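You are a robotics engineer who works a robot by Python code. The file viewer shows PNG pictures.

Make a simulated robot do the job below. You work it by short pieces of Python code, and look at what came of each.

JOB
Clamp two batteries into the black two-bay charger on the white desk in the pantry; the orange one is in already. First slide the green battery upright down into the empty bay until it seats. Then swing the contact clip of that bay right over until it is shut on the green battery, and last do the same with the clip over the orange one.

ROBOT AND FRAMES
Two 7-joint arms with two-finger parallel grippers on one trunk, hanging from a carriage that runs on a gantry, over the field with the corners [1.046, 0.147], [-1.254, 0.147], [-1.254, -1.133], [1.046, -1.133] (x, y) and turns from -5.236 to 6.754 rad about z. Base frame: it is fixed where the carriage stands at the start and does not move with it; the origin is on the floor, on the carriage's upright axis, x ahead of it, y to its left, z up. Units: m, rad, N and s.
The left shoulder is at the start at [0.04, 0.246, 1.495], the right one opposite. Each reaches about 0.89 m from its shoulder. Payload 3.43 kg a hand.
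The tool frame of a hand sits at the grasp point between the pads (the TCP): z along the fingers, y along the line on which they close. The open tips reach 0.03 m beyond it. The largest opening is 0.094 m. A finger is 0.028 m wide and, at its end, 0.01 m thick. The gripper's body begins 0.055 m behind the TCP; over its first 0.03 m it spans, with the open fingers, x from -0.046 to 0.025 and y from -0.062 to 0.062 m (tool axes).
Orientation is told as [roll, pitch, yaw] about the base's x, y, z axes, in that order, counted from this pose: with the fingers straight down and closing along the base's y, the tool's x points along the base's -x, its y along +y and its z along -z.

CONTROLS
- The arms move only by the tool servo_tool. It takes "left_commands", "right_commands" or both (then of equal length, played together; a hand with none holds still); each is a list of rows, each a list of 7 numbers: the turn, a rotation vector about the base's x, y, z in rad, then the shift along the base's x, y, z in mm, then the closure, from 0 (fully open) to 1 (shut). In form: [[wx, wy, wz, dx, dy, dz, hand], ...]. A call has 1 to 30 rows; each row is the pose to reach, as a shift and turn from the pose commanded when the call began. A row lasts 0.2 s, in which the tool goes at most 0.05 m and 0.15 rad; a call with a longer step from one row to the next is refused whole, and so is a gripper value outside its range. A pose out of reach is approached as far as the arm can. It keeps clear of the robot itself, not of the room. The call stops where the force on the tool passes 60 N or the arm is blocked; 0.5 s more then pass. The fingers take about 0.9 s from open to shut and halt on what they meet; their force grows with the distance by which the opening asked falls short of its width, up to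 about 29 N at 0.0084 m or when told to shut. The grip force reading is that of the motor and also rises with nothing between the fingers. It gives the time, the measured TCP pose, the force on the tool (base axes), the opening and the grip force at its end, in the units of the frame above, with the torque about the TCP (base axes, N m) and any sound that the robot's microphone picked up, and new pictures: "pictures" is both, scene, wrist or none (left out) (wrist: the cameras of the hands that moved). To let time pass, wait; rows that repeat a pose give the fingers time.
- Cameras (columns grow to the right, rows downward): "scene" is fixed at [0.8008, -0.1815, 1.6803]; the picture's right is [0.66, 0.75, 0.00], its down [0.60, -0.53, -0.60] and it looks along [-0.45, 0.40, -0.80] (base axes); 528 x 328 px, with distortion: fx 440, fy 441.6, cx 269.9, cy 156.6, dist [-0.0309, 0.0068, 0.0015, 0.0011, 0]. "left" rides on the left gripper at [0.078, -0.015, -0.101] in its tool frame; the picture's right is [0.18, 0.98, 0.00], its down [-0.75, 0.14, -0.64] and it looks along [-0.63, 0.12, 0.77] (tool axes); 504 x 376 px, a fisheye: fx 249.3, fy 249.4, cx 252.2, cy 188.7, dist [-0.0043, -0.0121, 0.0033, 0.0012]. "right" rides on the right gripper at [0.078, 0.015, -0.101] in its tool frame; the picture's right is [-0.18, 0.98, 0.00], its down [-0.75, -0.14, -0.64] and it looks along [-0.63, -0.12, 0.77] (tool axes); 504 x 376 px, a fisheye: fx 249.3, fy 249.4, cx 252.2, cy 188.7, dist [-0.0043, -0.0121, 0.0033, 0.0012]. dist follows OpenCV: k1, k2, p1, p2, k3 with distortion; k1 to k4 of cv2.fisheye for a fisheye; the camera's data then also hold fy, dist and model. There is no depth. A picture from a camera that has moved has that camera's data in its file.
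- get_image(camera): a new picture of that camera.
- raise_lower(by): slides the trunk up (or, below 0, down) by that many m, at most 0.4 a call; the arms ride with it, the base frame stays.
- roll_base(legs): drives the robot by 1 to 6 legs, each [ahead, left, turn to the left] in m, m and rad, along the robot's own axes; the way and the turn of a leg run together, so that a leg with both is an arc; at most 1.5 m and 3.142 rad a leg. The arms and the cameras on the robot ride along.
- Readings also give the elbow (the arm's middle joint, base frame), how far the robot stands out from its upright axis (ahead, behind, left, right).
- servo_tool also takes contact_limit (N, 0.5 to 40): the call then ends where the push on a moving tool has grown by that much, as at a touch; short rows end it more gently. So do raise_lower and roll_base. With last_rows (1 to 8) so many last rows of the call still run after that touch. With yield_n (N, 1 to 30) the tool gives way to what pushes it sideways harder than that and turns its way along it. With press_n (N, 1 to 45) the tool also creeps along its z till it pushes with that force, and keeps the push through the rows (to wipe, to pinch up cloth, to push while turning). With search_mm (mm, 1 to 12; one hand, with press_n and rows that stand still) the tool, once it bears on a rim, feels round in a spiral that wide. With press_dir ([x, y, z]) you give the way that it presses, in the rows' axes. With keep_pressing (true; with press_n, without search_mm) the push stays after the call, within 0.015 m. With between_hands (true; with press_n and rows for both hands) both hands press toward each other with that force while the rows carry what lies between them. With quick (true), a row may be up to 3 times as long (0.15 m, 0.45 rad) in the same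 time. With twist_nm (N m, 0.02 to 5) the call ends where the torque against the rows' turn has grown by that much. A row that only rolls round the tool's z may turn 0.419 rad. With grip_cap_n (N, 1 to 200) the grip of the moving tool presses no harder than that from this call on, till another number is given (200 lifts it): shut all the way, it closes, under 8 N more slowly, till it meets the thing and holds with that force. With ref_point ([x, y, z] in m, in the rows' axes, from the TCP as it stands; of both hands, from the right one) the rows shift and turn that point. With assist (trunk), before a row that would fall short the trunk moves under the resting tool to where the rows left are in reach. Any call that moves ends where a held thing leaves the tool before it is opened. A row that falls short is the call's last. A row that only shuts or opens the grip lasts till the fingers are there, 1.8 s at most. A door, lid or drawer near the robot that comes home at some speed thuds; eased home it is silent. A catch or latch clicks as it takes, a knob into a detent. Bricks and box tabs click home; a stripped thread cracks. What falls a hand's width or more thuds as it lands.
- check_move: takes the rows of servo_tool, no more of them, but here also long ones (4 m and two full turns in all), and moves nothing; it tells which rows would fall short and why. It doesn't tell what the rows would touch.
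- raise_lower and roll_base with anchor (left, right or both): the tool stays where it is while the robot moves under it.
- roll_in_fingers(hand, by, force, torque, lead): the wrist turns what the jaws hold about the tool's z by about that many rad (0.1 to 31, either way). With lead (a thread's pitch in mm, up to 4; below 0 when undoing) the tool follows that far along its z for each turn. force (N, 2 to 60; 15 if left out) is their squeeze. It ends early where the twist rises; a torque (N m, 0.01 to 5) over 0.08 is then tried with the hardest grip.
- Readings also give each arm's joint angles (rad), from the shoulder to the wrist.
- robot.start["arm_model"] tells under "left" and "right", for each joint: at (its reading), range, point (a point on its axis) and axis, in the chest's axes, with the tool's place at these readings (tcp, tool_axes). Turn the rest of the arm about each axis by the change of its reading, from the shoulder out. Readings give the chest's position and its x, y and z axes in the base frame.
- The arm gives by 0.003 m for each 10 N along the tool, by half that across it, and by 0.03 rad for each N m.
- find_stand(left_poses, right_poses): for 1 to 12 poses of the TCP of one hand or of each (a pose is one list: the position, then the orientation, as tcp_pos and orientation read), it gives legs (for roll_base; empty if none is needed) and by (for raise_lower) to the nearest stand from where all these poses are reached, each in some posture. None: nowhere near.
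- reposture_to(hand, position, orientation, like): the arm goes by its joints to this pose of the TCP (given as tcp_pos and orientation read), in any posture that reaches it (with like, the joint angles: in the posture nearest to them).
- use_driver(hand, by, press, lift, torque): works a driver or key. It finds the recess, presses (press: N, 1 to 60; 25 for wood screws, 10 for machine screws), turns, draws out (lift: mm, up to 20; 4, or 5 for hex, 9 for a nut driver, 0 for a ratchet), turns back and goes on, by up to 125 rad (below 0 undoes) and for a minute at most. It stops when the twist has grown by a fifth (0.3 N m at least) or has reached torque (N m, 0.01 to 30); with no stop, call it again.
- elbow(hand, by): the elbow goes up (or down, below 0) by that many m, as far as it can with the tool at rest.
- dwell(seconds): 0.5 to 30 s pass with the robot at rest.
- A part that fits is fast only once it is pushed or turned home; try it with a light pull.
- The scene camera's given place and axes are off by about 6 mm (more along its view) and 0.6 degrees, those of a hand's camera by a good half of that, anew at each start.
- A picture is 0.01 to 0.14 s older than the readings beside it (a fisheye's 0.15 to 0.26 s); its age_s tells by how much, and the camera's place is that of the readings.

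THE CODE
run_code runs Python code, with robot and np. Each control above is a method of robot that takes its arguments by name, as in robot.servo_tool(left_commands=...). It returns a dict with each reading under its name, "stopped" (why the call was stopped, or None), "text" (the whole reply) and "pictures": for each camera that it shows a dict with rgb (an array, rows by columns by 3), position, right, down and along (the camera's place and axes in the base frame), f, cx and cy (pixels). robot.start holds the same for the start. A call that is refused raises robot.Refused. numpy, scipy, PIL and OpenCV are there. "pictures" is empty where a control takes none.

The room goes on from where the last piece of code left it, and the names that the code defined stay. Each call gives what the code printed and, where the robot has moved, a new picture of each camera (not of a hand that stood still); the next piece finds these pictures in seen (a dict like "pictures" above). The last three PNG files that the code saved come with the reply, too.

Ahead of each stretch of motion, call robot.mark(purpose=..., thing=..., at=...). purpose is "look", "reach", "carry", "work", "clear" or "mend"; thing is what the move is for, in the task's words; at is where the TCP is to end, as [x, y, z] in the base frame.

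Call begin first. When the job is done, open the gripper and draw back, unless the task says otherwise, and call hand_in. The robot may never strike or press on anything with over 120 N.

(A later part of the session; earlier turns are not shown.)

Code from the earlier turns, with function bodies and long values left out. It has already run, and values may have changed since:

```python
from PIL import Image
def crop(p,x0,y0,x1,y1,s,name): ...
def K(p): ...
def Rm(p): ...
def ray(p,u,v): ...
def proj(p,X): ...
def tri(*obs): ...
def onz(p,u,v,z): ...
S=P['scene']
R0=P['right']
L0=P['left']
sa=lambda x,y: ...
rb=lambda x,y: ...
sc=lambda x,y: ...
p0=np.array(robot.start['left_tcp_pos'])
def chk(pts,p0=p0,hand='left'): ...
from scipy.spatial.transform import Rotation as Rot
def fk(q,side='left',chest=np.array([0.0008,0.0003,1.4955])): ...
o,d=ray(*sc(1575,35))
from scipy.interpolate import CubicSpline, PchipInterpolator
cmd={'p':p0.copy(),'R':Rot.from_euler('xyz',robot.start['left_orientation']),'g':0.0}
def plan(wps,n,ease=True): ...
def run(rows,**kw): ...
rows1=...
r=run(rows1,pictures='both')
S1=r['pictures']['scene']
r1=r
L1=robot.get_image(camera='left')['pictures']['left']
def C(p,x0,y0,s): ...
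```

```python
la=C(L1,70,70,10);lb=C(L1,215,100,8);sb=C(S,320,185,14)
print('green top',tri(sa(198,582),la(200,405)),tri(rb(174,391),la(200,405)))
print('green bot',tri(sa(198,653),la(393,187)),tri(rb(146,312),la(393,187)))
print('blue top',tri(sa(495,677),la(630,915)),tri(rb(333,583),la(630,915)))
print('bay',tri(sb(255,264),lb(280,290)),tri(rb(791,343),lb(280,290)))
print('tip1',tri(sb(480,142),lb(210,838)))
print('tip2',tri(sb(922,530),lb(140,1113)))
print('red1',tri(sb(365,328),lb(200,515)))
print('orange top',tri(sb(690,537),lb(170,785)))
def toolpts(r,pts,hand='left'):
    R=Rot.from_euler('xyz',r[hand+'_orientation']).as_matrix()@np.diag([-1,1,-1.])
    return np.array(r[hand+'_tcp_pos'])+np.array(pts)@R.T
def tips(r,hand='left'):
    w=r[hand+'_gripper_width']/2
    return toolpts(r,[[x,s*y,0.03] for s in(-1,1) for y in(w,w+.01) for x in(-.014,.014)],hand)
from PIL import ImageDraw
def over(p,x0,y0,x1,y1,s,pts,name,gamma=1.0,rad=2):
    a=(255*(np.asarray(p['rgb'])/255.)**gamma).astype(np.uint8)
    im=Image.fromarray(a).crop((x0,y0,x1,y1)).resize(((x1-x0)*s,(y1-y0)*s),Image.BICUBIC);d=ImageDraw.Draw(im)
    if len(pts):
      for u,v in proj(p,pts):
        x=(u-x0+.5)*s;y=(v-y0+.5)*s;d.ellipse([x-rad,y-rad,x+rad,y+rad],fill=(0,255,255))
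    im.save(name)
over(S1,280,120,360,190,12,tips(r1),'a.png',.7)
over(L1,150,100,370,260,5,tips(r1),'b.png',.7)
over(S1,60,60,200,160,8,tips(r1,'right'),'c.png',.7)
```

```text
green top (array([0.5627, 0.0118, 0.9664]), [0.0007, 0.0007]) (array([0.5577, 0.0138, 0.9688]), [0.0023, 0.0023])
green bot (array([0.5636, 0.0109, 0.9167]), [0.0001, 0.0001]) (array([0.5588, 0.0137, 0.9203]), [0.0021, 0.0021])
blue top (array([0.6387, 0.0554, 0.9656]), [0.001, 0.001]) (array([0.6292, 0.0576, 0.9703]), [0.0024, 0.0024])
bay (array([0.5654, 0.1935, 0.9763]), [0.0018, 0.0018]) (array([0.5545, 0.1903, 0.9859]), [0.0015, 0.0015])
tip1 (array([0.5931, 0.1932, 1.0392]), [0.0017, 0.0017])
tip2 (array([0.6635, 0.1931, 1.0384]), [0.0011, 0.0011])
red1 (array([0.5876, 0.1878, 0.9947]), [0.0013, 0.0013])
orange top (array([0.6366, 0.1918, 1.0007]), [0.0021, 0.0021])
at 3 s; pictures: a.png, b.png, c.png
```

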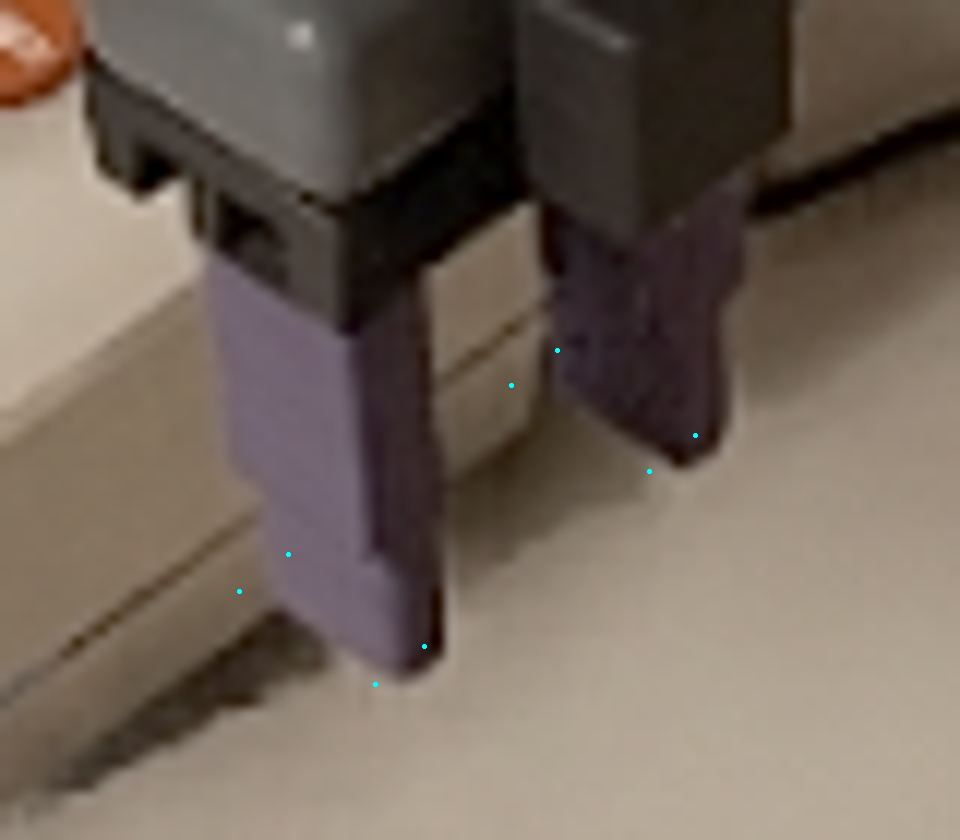

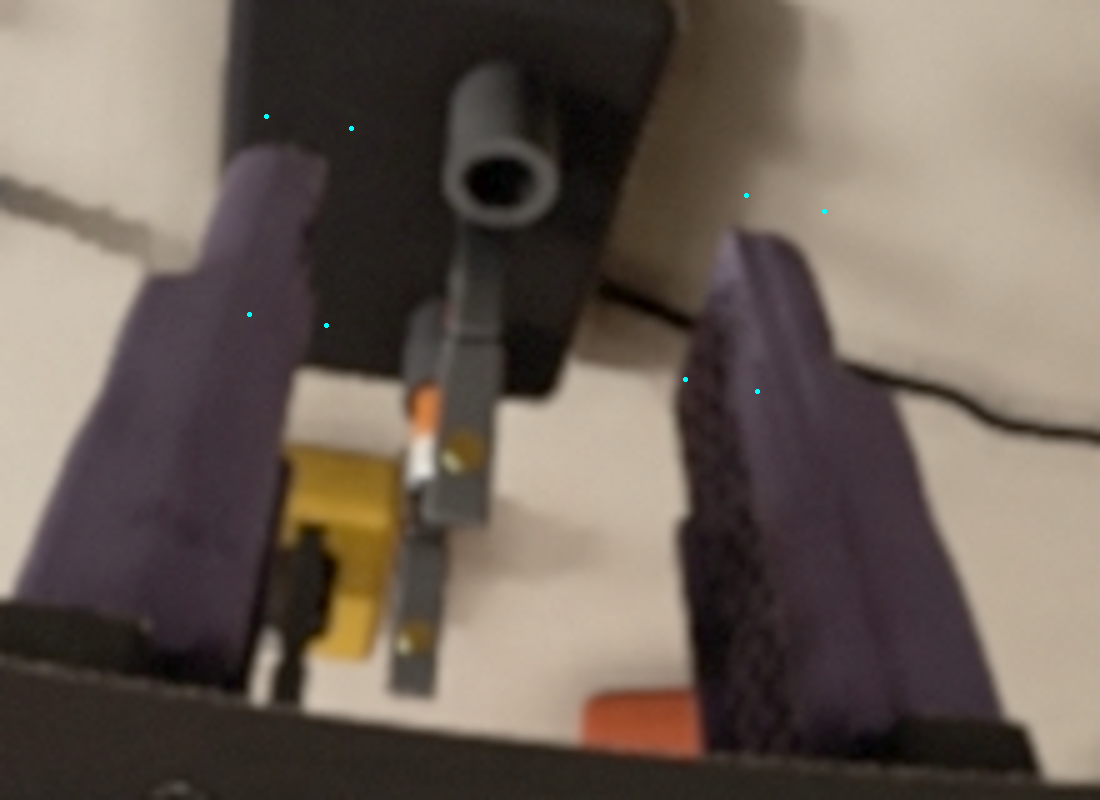

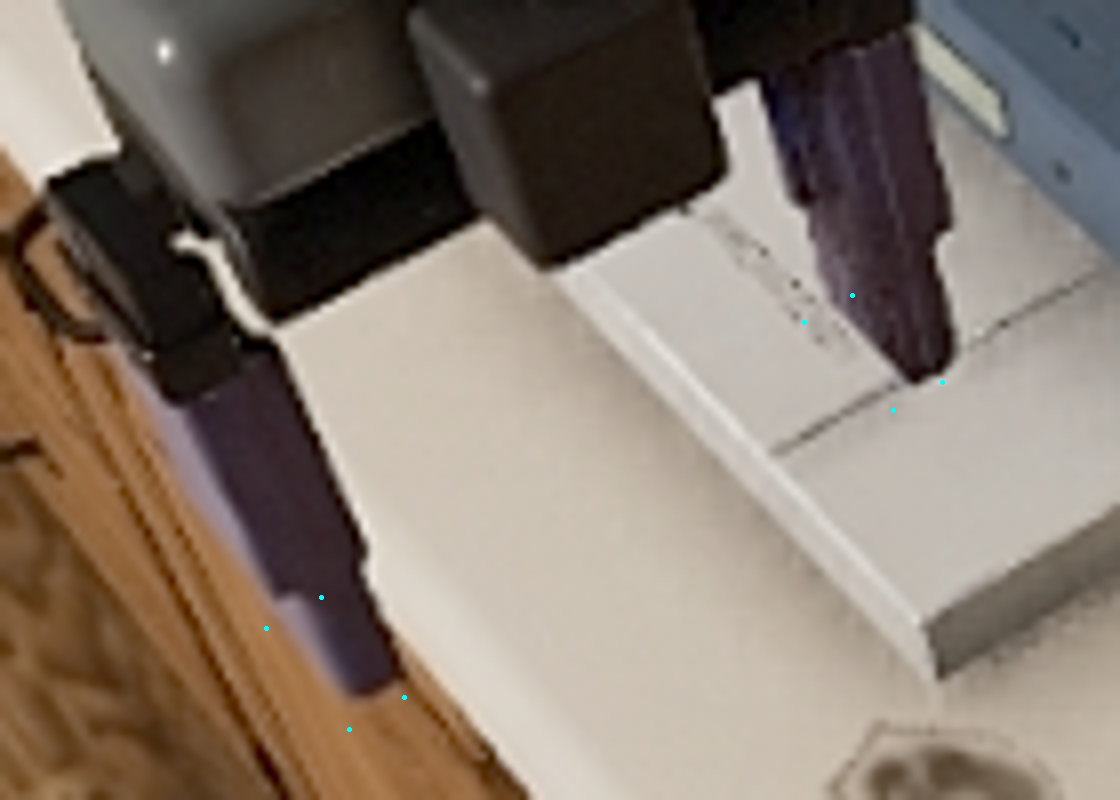

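```python
from scipy.optimize import least_squares
for p,n in [(S,'s'),(S1,'s'),(R0,'r'),(L0,'l'),(L1,'l')]: p['id']=n
s1=C(S1,280,120,12);s1r=C(S1,60,60,8);l1=C(L1,150,100,5)
OBS={'gtop':[sa(198,582),la(200,405),rb(174,391)],'gbot':[sa(198,653),la(393,187),rb(146,312)],
 'btop':[sa(495,677),la(630,915),rb(333,583)],'bbot':[sa(483,745),la(757,665),rb(300,497)],
 'bay':[sb(255,264),lb(280,290),rb(791,343)],'tip1':[sb(480,142),lb(210,838),rb(870,545)],'tip2':[sb(922,530),lb(140,1113)],
 'red1':[sb(365,328),lb(200,515),rb(790,437)],'btn':[sc(839,366),(R0,424,53)]}
w=r1['left_gripper_width']/2
KN=[(toolpts(r1,[-.0135,-w-.0095,.029]),s1(398,686),.7),(toolpts(r1,[-.0135,w,.029]),s1(680,471),.7),(toolpts(r1,[.0135,w,.029]),s1(550,390),1),
    (toolpts(r1,[-.0135,-.047-.0095,.029],'right'),s1r(358,703),1),(toolpts(r1,[-.0135,.047,.029],'right'),s1r(912,388),1),
    (toolpts(r1,[.0135,-w,.029]),l1(330,152),1.5),(toolpts(r1,[.0135,w,.029]),l1(727,222),1.5),(toolpts(r1,[-.0135,w,.029]),l1(673,395),2)]
CAL={k:np.zeros(6) for k in 'slr'}
def cor(p,cal=None):
    c=(cal or CAL)[p['id']];R=Rm(p);U,_,Vt=np.linalg.svd(R);R=U@Vt
    q=dict(p);R2=R@Rot.from_rotvec(c[3:]).as_matrix();q['position']=np.array(p['position'])+R@c[:3]
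    q['right'],q['down'],q['along']=R2.T;return q
def BA(extra=None):
    names=list(OBS);x0=np.r_[np.zeros(18),np.concatenate([tri(*OBS[n])[0] for n in names])]
    def res(x):
        cal={k:x[6*i:6*i+6] for i,k in enumerate('slr')};X={n:x[18+3*i:21+3*i] for i,n in enumerate(names)};o=[]
        o+=list(cal['s']/[.004,.004,.007,.007,.007,.007])
        for k in 'lr': o+=list(cal[k]/[.0025,.0025,.004,.004,.004,.004])
        for n in names:
            for p,u,v in OBS[n]: o+=list((proj(cor(p,cal),X[n])[0]-[u,v])/(.4 if p['id']!='l' else .7))
        for Y,(p,u,v),sg in KN: o+=list((proj(cor(p,cal),Y)[0]-[u,v])/sg)
        o+=list((X['gtop']-X['gbot'])[:2]/.0004)+list((X['btop']-X['bbot'])[:2]/.0004)+[(X['gbot']-X['bbot'])[2]/.0007,(X['gtop']-X['btop'])[2]/.0007]
        if extra: o+=list(extra(X))
        return np.array(o)
    s=least_squares(res,x0,x_scale=.001);cov=np.sqrt(np.diag(np.linalg.inv(s.jac.T@s.jac)))
    for i,k in enumerate('slr'): CAL[k]=s.x[6*i:6*i+6];print(k,CAL[k].round(4))
    X={n:s.x[18+3*i:21+3*i] for i,n in enumerate(names)}
    for i,n in enumerate(names): print(n,X[n].round(4),(cov[18+3*i:21+3*i]*1000).round(1))
    print('cost',s.cost,len(s.fun)-len(s.x));return X
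X=BA()
```

```text
s [-0.0017  0.002   0.0058  0.0025 -0.003  -0.0107]
l [ 0.0021 -0.0016 -0.0012  0.0013  0.0004 -0.0001]
r [-0.0014  0.0023 -0.0025 -0.0015 -0.0026  0.0019]
gtop [0.5608 0.0119 0.9643] [0.9 0.8 1.3]
gbot [0.561  0.0118 0.9152] [0.9 0.8 1.5]
btop [0.636  0.0565 0.9642] [1.  0.8 1.3]
bbot [0.6362 0.0565 0.915 ] [1.  0.8 1.5]
bay [0.5614 0.1938 0.9765] [0.9 0.8 1.4]
tip1 [0.5887 0.1934 1.0387] [0.9 0.7 1.1]
tip2 [0.6586 0.1937 1.038 ] [1.1 0.9 1.3]
red1 [0.5831 0.1883 0.994 ] [0.9 0.8 1.3]
btn [0.3763 0.2126 1.0309] [1.1 1.5 2. ]
cost 9.603118698444275 45
at 3 s; pictures: none, as the robot has not moved
```

```python
rows=plan([([0.54,0.085,1.065],[0,-0.06,0],0.55),([0.561,0.012,1.01],[0,0,0],0.58)],9)
c=robot.check_move(left_commands=rows)['text'];print(c)
if 'every row' in c:
    robot.mark(purpose='reach',thing='green battery',at=[0.561,0.012,0.978])
    r2=run(rows)
    L2=robot.get_image(camera='left')['pictures']['left'];L2['id']='l'
    S2=robot.get_image(camera='scene')['pictures']['scene'];S2['id']='s'
    over(cor(L2),190,90,310,210,8,[X['gtop'],X['gbot'],X['btop'],X['bbot']],'a.png',.8)
    over(cor(L2),350,130,480,290,7,[X['bay'],X['tip1'],X['tip2'],X['red1']],'b.png',.6)
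    over(cor(S2),225,220,305,300,12,np.r_[tips(r2),[X['gtop']]],'c.png',.7)
```

```text
every row is in reach
t: 5.1
left_tcp_pos: [0.5603, 0.0118, 1.0104]
left_orientation: [0.001, 0.0, 0.002]
left_wrist_force: [0.4, 0.7, -0.7]
left_wrist_torque: [-0.01, -0.04, 0.01]
left_gripper_width: 0.0403
left_gripper_force: 0.1
left_joint angles: [0.525, -0.229, -0.38, 1.016, 0.126, -1.585, 0.316]
left_elbow: [0.2307, 0.1576, 1.2263]
left joints allow a turn about the tool's z of: [5.934, -0.698]
trunk travel left (down, up): [-0.728, 0.053]
chest position: [0.0008, 0.0003, 1.4955]
at 5 s; pictures: scene, left, a.png, b.png, c.png
```

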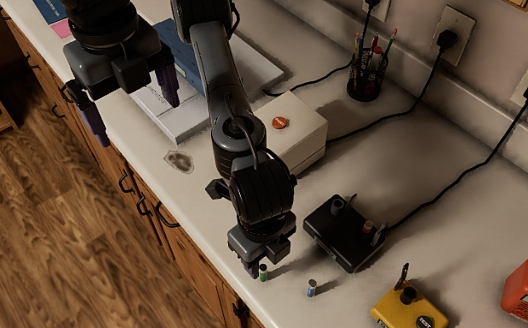

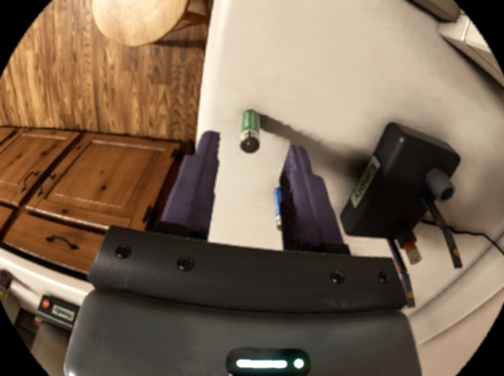

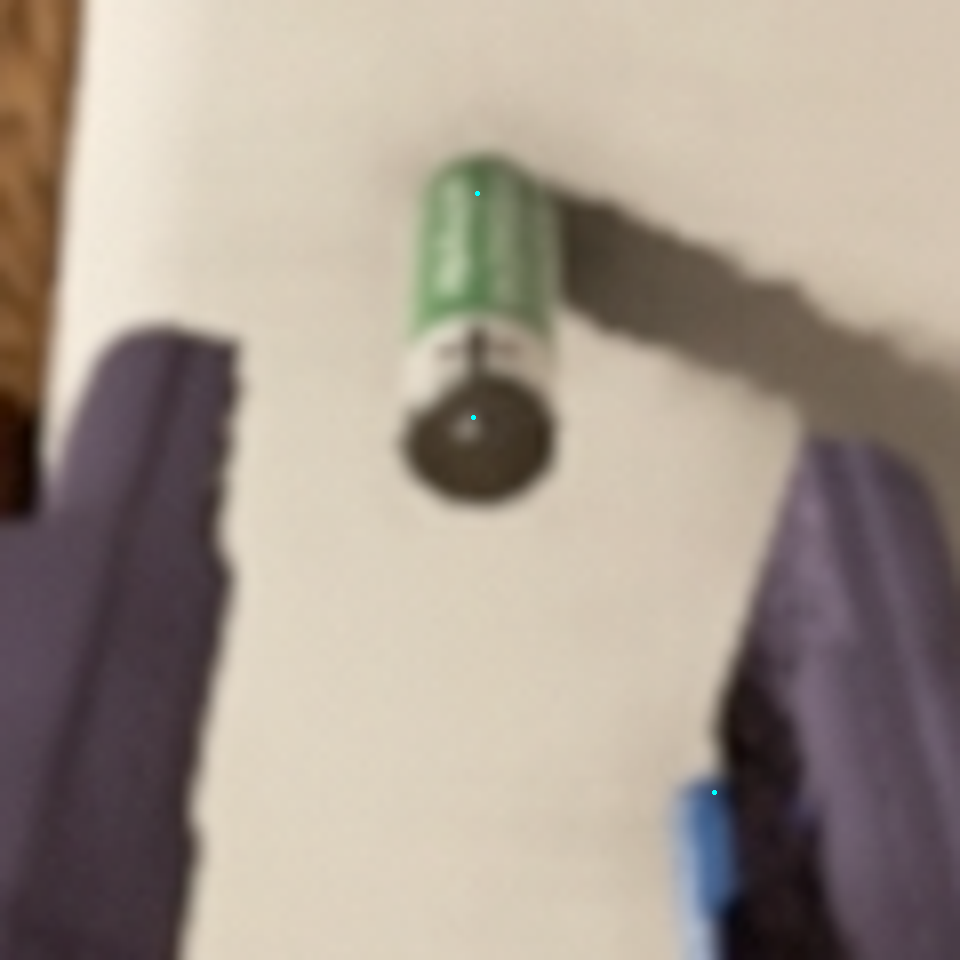

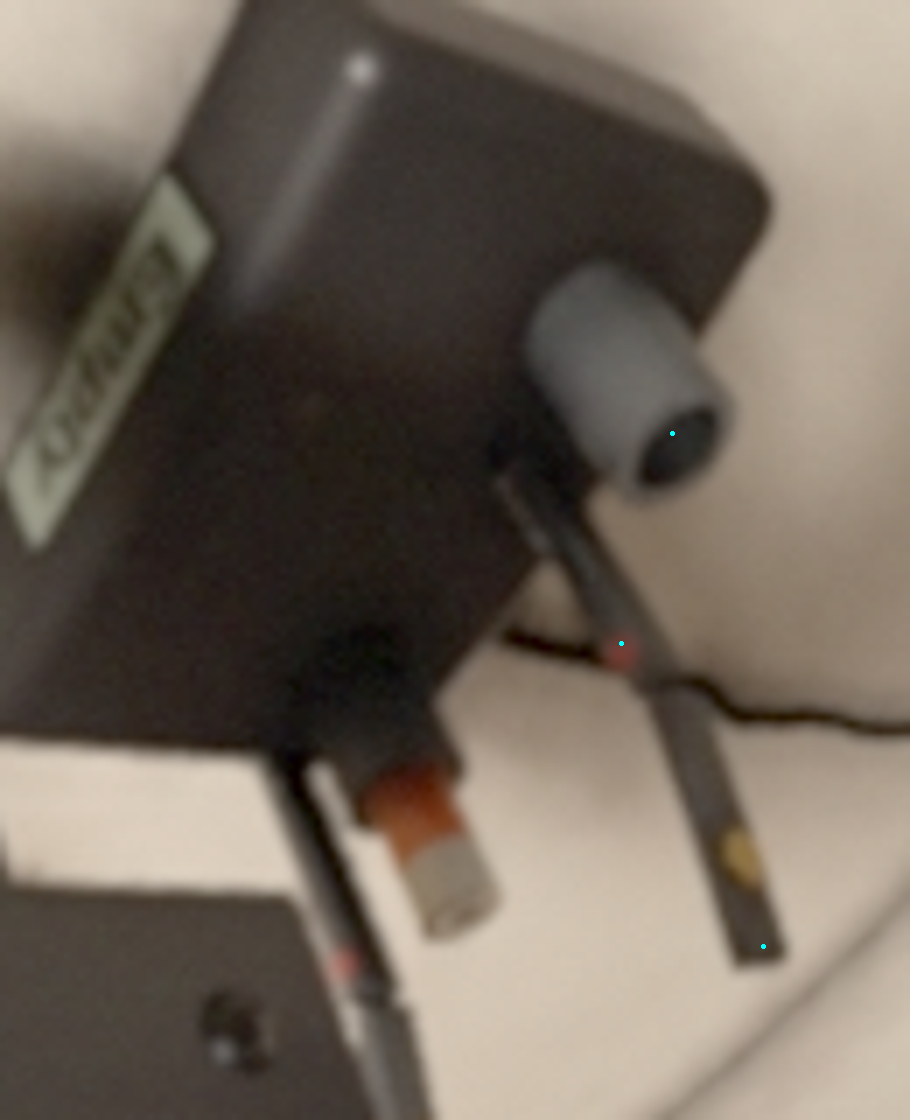

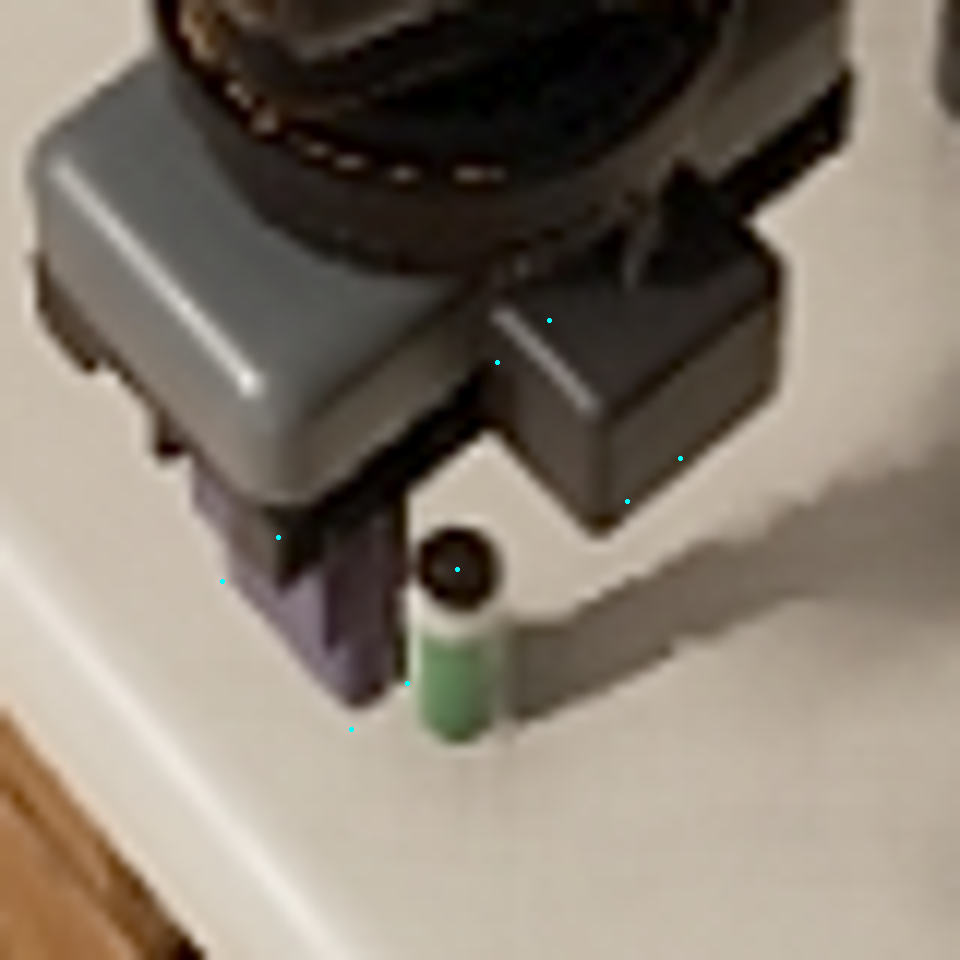

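```python
l2a=C(L2,190,90,8);l2b=C(L2,350,130,7);s2=C(S2,225,220,12)
OBS['gtop']+=[l2a(478,438),s2(457,568)];OBS['gbot']+=[l2a(484,208)];OBS['bbot']+=[l2a(715,812)]
OBS['bay']+=[l2b(678,446)];OBS['red1']+=[l2b(621,653)];OBS['tip1']+=[l2b(763,966)]
OBS['otop']=[sb(690,537),l2b(464,917)];OBS['red2']=[sb(783,706),l2b(345,964)]
KN+=[(toolpts(r2,[-.0135,-.0202-.0095,.029]),s2(357,714),.7)]
X=BA()
# bay size
cl=cor(L1)
for a,b in [((192,290),(372,290)),((220,288),(337,288))]:
    print(np.linalg.norm(onz(cl,*lb(*a)[1:],X['bay'][2])-onz(cl,*lb(*b)[1:],X['bay'][2])))
print(np.linalg.norm(onz(cor(L2),*l2a(402,438)[1:],X['gtop'][2])-onz(cor(L2),*l2a(556,438)[1:],X['gtop'][2])))
```

```text
s [-0.0016  0.0013  0.0062  0.0012 -0.003  -0.0128]
l [ 0.0022 -0.0022 -0.0003 -0.0008 -0.0008 -0.0062]
r [-0.001   0.0027 -0.0016 -0.0033 -0.0021 -0.0003]
gtop [0.5618 0.012  0.9655] [0.6 0.5 1.1]
gbot [0.562  0.0119 0.9167] [0.6 0.6 1.2]
btop [0.6366 0.0565 0.9652] [0.7 0.7 1.1]
bbot [0.637  0.0564 0.9167] [0.7 0.7 1.2]
bay [0.5617 0.1934 0.977 ] [0.7 0.8 1.1]
tip1 [0.589  0.1932 1.0391] [0.7 0.7 0.9]
tip2 [0.6586 0.1939 1.0381] [0.9 0.9 1.2]
red1 [0.5834 0.1881 0.9941] [0.7 0.7 1. ]
btn [0.3771 0.2117 1.0314] [1.  1.5 1.9]
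otop [0.6319 0.1941 0.9999] [0.8 1.1 1.3]
red2 [0.6533 0.1889 0.9933] [0.8 1.1 1.3]
cost 16.047841513027315 63
0.02183414756751448
0.014241488686229419
0.012826534995859182
at 5 s; pictures: none, as the robot has not moved
```

```python
robot.mark(purpose='reach',thing='green battery',at=[0.562,0.012,0.978])
rows=plan([([0.5622,0.012,0.978],[0,0,0],0.68)],4)
rows+= [rows[-1][:6]+[1.0]]
r3=run(rows)
def pics():
    L=robot.get_image(camera='left')['pictures']['left'];L['id']='l'
    Sx=robot.get_image(camera='scene')['pictures']['scene'];Sx['id']='s'
    Rx=robot.get_image(camera='right')['pictures']['right'];Rx['id']='r'
    return L,Sx,Rx
L3,S3,R3=pics()
over(cor(L3),190,100,310,220,8,[X['gtop'],X['gbot']],'a.png',.8)
over(cor(S3),225,220,305,300,12,np.r_[tips(r3),[X['gbot']]],'b.png',.7)
over(cor(R3),270,110,350,190,12,np.r_[tips(r3),[X['gbot']]],'c.png',.7)
```

```text
t: 6.9
left_tcp_pos: [0.5619, 0.0128, 0.9765]
left_orientation: [0.001, 0.002, 0.002]
left_wrist_force: [0.5, 0.4, -0.7]
left_wrist_torque: [-0.04, 0.02, 0.04]
left_gripper_width: 0.0124
left_gripper_force: 28.4
left_joint angles: [0.548, -0.244, -0.36, 0.881, 0.117, -1.478, 0.318]
left_elbow: [0.2348, 0.154, 1.2329]
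left joints allow a turn about the tool's z of: [5.76, -0.349]
trunk travel left (down, up): [-0.728, 0.053]
chest position: [0.0008, 0.0003, 1.4955]
at 7 s; pictures: scene, left, a.png, b.png, c.png
```

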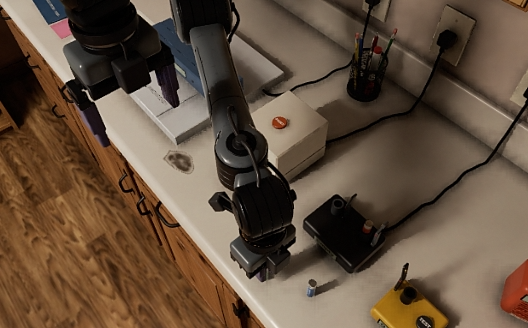

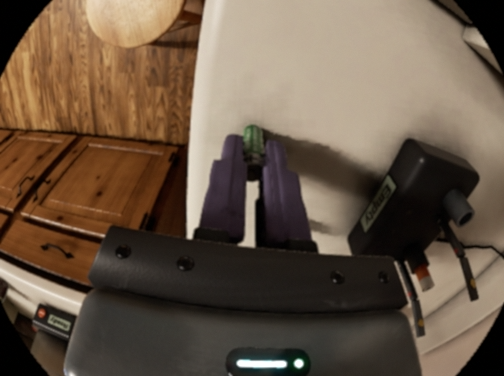

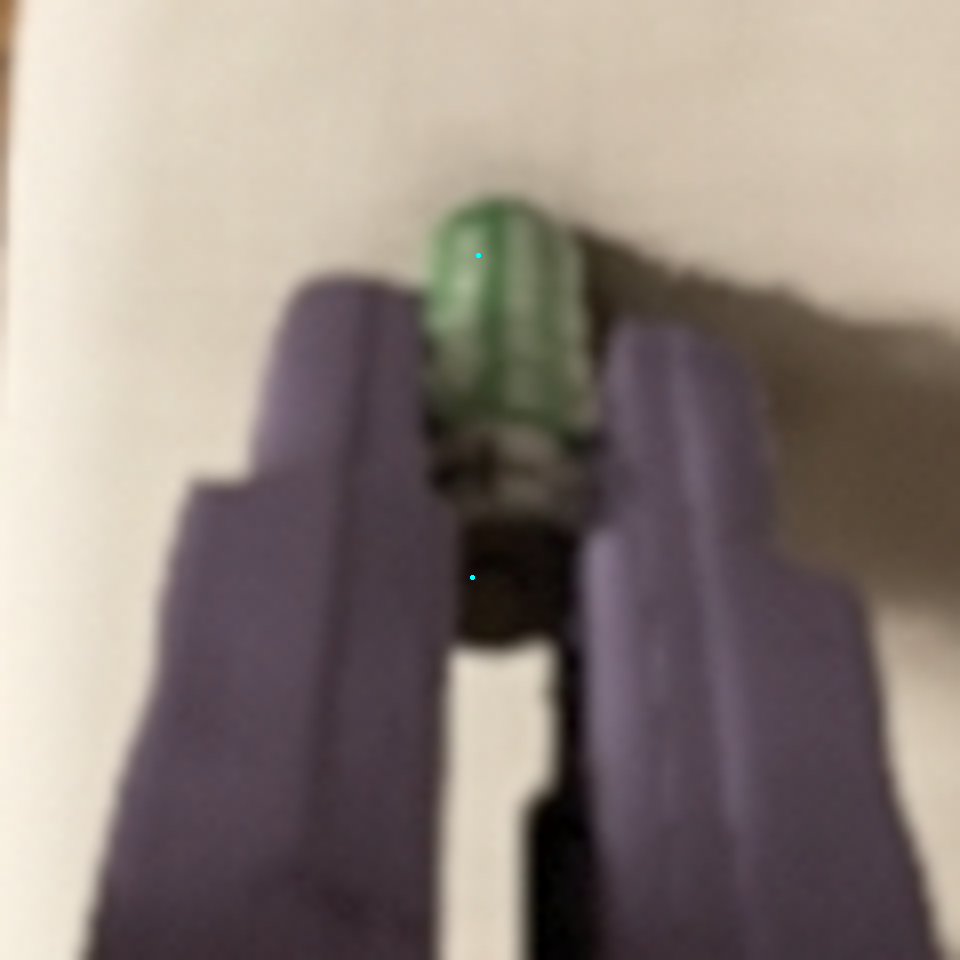

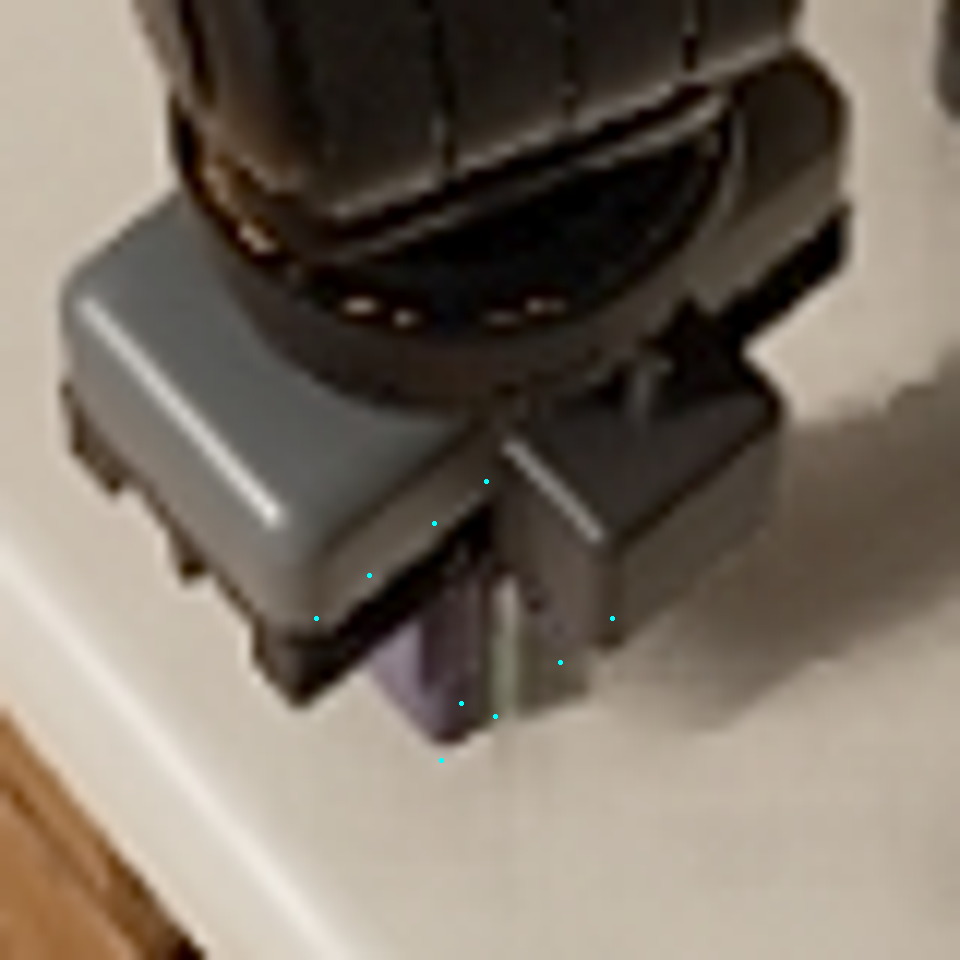

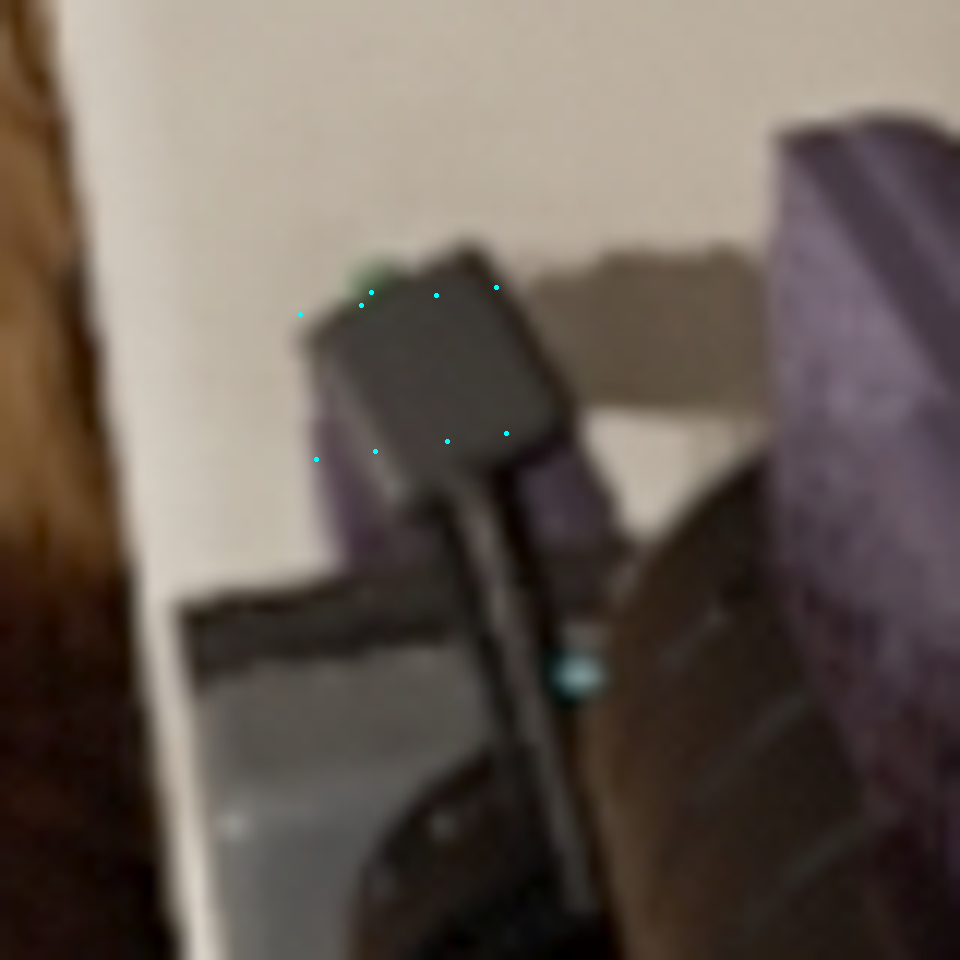

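```python
l3=C(L3,190,100,8)
gb=onz(cor(L3),*l3(505,258)[1:],X['gbot'][2]);gt=onz(cor(L3),*l3(503,582)[1:],X['gtop'][2]);print(gb,gt)
off=gb-np.array(r3['left_tcp_pos']);print(off)
tgt=X['bay']-off+[0,0,0.007];print(tgt)
rows=plan([([0.562,0.018,1.012],[0,0,0],1),([0.562,0.075,1.05],[0,0,0],1),([0.562,0.165,1.055],[0,0,0],1),(tgt,[0,0,0],1)],11)
c=robot.check_move(left_commands=rows)['text'];print(c)
if 'every row' in c:
    robot.mark(purpose='carry',thing='green battery',at=[float(tgt[0]),float(tgt[1]),1.01])
    r4=run(rows)
    L4,S4,R4=pics()
    def circ(c,r,n=16): return np.array([c+[r*np.cos(a),r*np.sin(a),0] for a in np.arange(n)*2*np.pi/n])
    over(cor(L4),205,90,305,190,10,np.r_[circ(X['bay'],.0109),circ(np.array(r4['left_tcp_pos'])+off,.0068)],'a.png',.6)
    over(cor(S4),305,165,395,245,11,[X['bay'],np.array(r4['left_tcp_pos'])+off],'b.png',.6)
    over(cor(R4),360,105,430,175,12,[X['bay'],np.array(r4['left_tcp_pos'])+off],'c.png',.6)
```

```text
[0.5618 0.0142 0.9167] [0.5618 0.0142 0.9655]
[-1.00e-04  1.40e-03 -5.98e-02]
[0.5617674  0.19203031 1.04380257]
every row is in reach
t: 9.6
left_tcp_pos: [0.5633, 0.19, 1.0443]
left_orientation: [0.002, 0.002, 0.001]
left_wrist_force: [-0.1, 0.0, 0.5]
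left_wrist_torque: [-0.01, -0.02, 0.04]
left_gripper_width: 0.0124
left_gripper_force: 29.3
left_joint angles: [0.412, -0.038, -0.11, 1.347, 0.035, -1.763, 0.082]
left_elbow: [0.2031, 0.2306, 1.1984]
left joints allow a turn about the tool's z of: [4.189, -4.014]
trunk travel left (down, up): [-0.728, 0.053]
chest position: [0.0008, 0.0002, 1.4955]
at 10 s; pictures: scene, left, a.png, b.png, c.png
```

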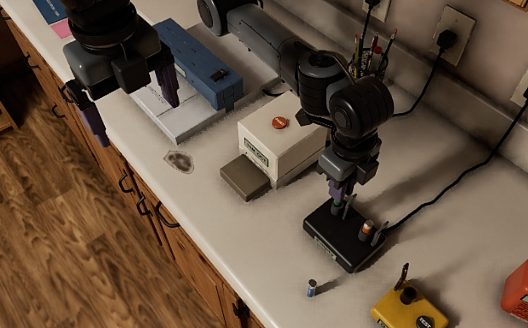

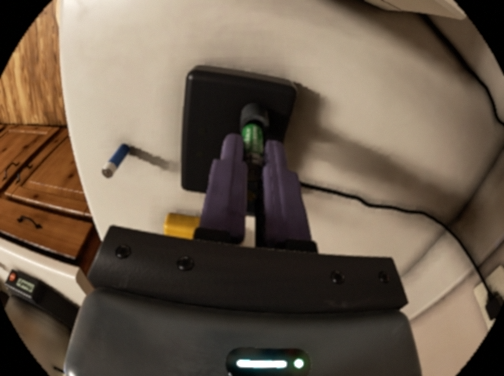

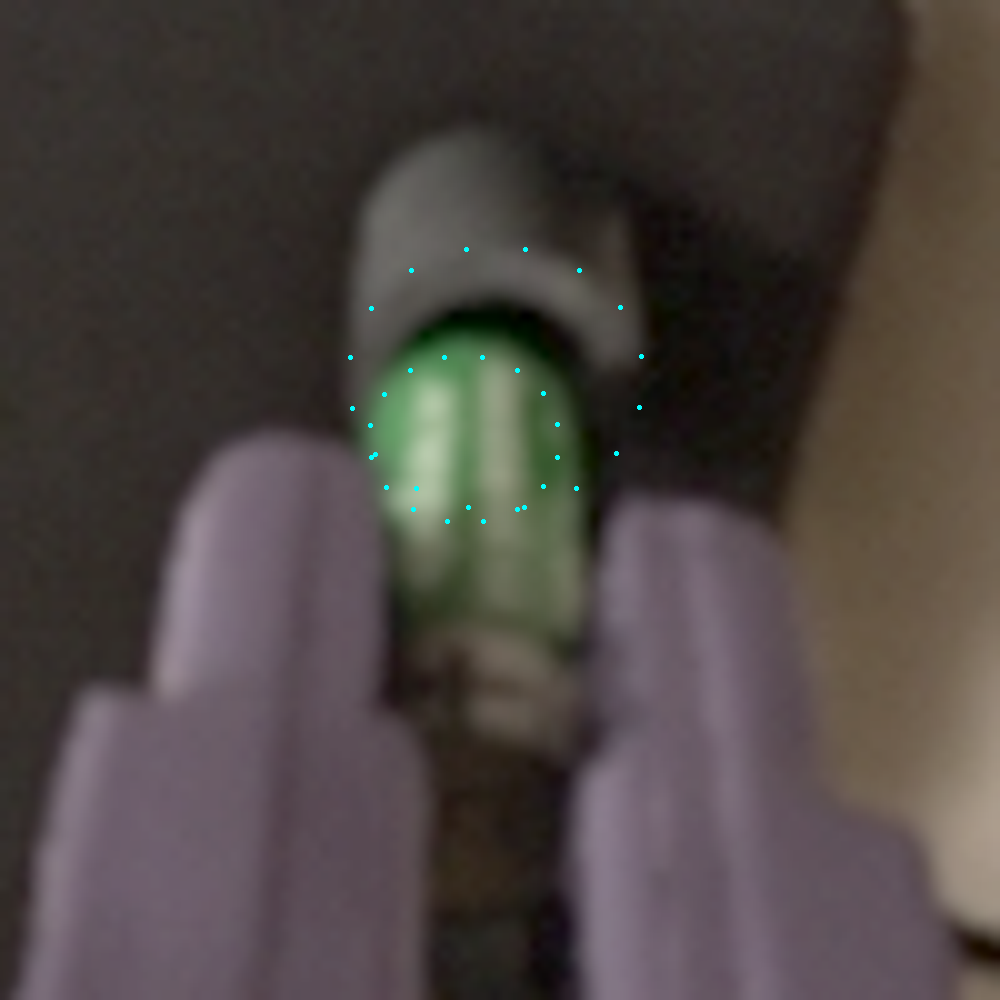

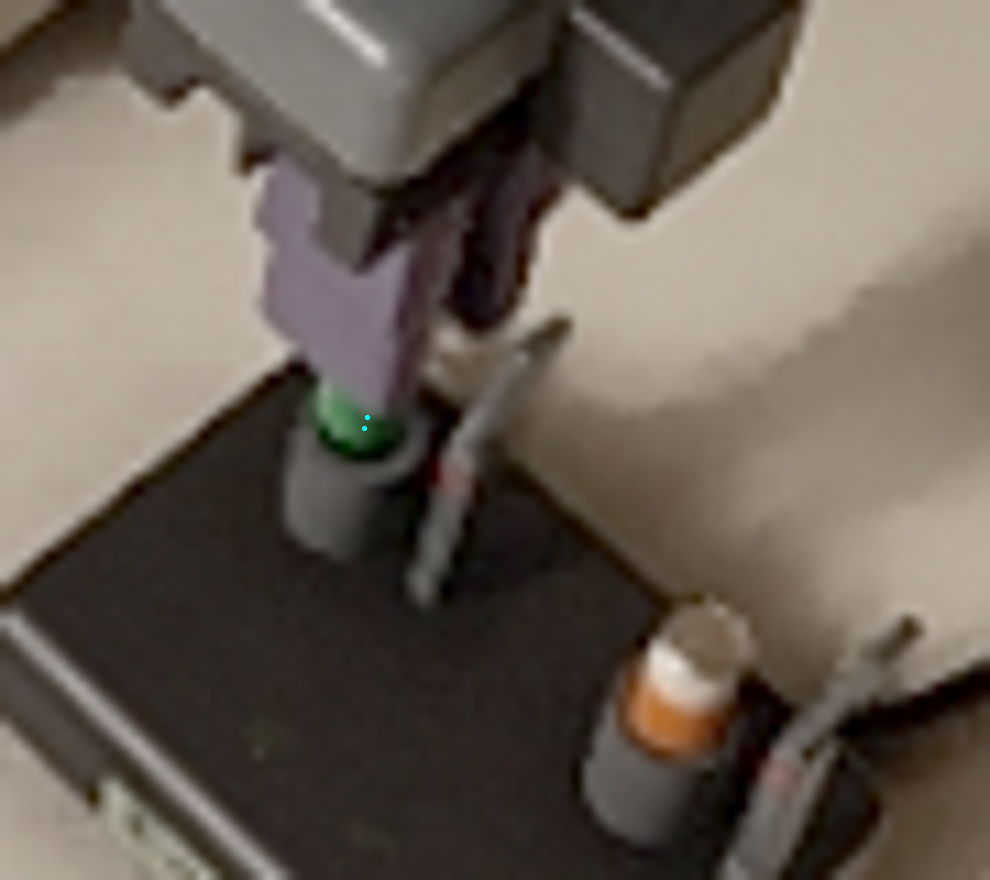

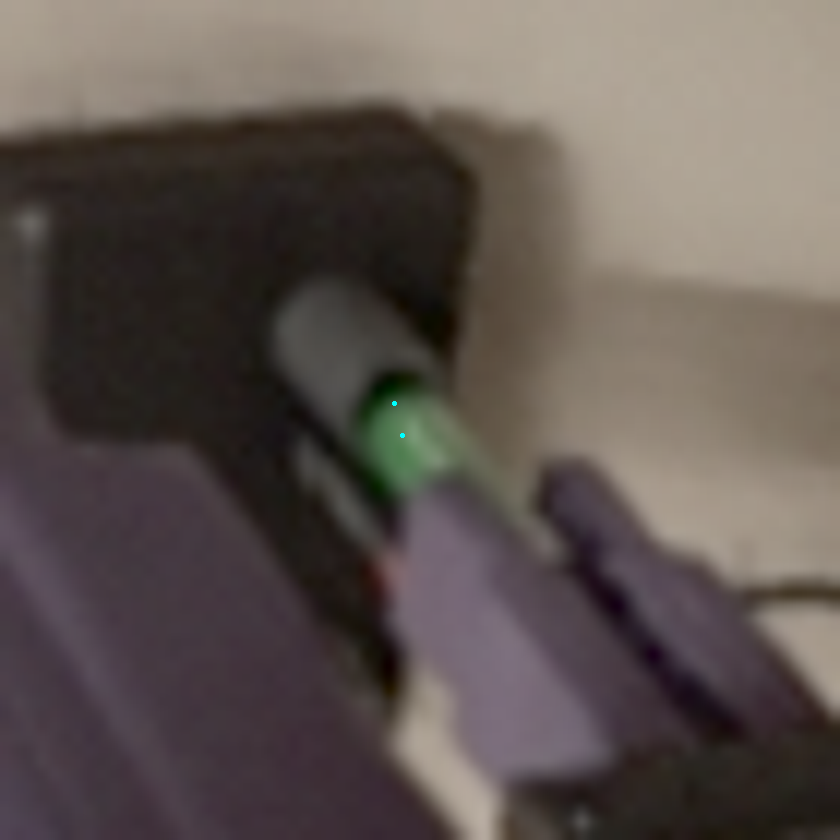

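```python
g=robot.get_image(camera='left');print(g['text'])
def tcp_from(L):
    # pose of the tool from the camera's pose
    Rc=Rm(L); R_tc=np.diag([-1,1,-1.]).T@Rot.from_euler('xyz',robot.start['left_orientation']).as_matrix().T@Rm(L0)
    t_tc=np.diag([-1,1,-1.]).T@Rot.from_euler('xyz',robot.start['left_orientation']).as_matrix().T@(L0['position']-p0)
    Rt=Rc@np.linalg.inv(R_tc); return (L['position']-Rt@t_tc).round(4), Rot.from_matrix(Rt@np.diag([-1,1,-1.])).as_euler('xyz').round(4)
for L,r in [(L1,r1),(L2,r2),(L3,r3),(L4,r4),(g['pictures']['left'],r4)]: print(tcp_from(L),r['left_tcp_pos'],r['left_orientation'])
c3=cor(L3);c4=cor(L4)
gb4=c4['position']+Rm(c4)@Rm(c3).T@(gb-c3['position']);gt4=c4['position']+Rm(c4)@Rm(c3).T@(gt-c3['position']);print(gb4,gt4,X['bay'])
over(c4,225,95,285,155,16,np.r_[circ(X['bay'],.0109,24),circ(X['bay'],.0075,24),circ(gb4,.007,24),circ(X['bay']-[0,0,.029],.0109,24)],'a.png',.6)
over(cor(S4),320,185,360,225,22,np.r_[circ(X['bay'],.0109,24),circ(gb4,.007,24)],'b.png',.6)
```

```text
taken
(array([0.5055, 0.189 , 1.0839]), array([ 1.000e-04, -1.994e-01,  3.000e-03])) [0.5059, 0.1895, 1.0846] [0.0, -0.202, 0.005]
(array([0.5595, 0.0134, 1.0108]), array([ 0.0006, -0.0012, -0.0008])) [0.5603, 0.0118, 1.0104] [0.001, 0.0, 0.002]
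(array([0.5624, 0.0137, 0.9756]), array([0.0004, 0.0041, 0.0014])) [0.5619, 0.0128, 0.9765] [0.001, 0.002, 0.002]
(array([0.5612, 0.1916, 1.0449]), array([ 0.001 ,  0.0025, -0.0005])) [0.5633, 0.19, 1.0443] [0.002, 0.002, 0.001]
(array([0.5612, 0.1916, 1.0449]), array([ 0.001 ,  0.0025, -0.0005])) [0.5633, 0.19, 1.0443] [0.002, 0.002, 0.001]
[0.56078024 0.19216376 0.98603001] [0.56070409 0.19213182 1.03482994] [0.5616674  0.19343031 0.97700257]
at 10 s; pictures: a.png, b.png
```

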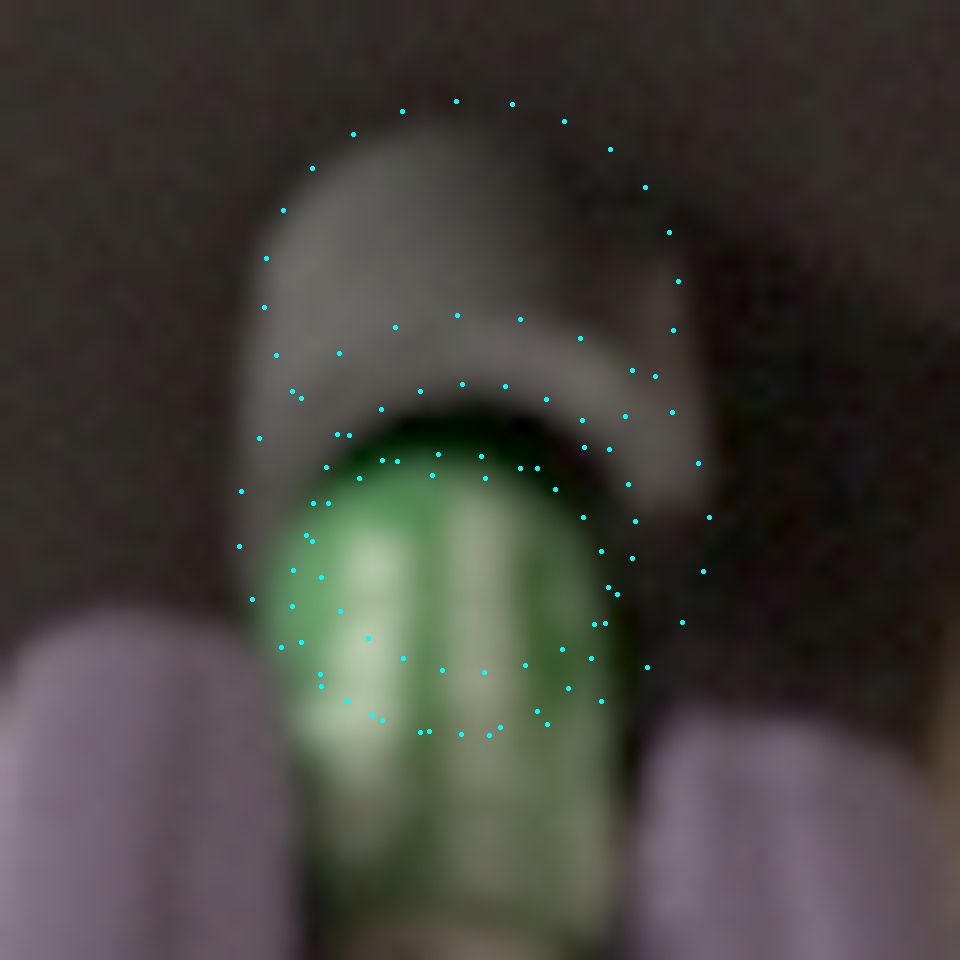

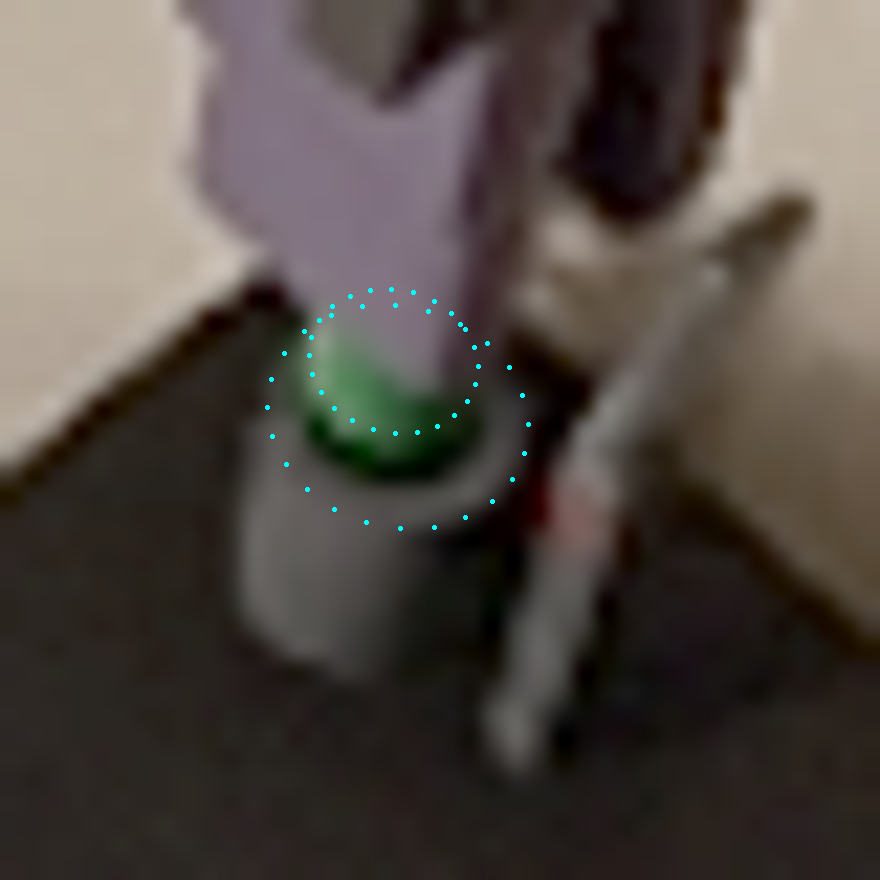

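```python
robot.mark(purpose='carry',thing='green battery into the empty bay',at=[0.562,0.193,1.009])
zs=[-2,-4,-6,-8,-10,-13,-17,-21,-25,-28.5,-31,-33,-34.5,-36,-37.5]
rows=[[0,0,0,0.4,1.3,z,1] for z in zs]
pc=cmd['p'].copy()
r5=run(rows,contact_limit=6)
L5,S5,R5=pics()
over(cor(L5),205,90,305,190,10,circ(X['bay'],.0109),'a.png',.6)
over(cor(S5),305,165,395,245,11,[X['bay']],'b.png',.6)
print(tcp_from(L5))
```

```text
t: 13.2
left_tcp_pos: [0.5626, 0.195, 1.0118]
left_orientation: [0.002, 0.002, 0.001]
left_wrist_force: [-0.5, -0.5, 0.2]
left_wrist_torque: [0.03, -0.01, 0.03]
left_gripper_width: 0.0124
left_gripper_force: 28.7
left_joint angles: [0.408, -0.038, -0.101, 1.262, 0.033, -1.674, 0.077]
left_elbow: [0.1994, 0.2276, 1.1982]
left joints allow a turn about the tool's z of: [4.538, -4.189]
trunk travel left (down, up): [-0.728, 0.053]
chest position: [0.0008, 0.0003, 1.4954]
stopped in row 15 (left hand): the force on the tool changed by as much as was asked; the commanded pose now lies on the row's line, as far along as the tool got
(array([0.5619, 0.1955, 1.0129]), array([0.0016, 0.0017, 0.0002]))
at 13 s; pictures: scene, left, a.png, b.png
```

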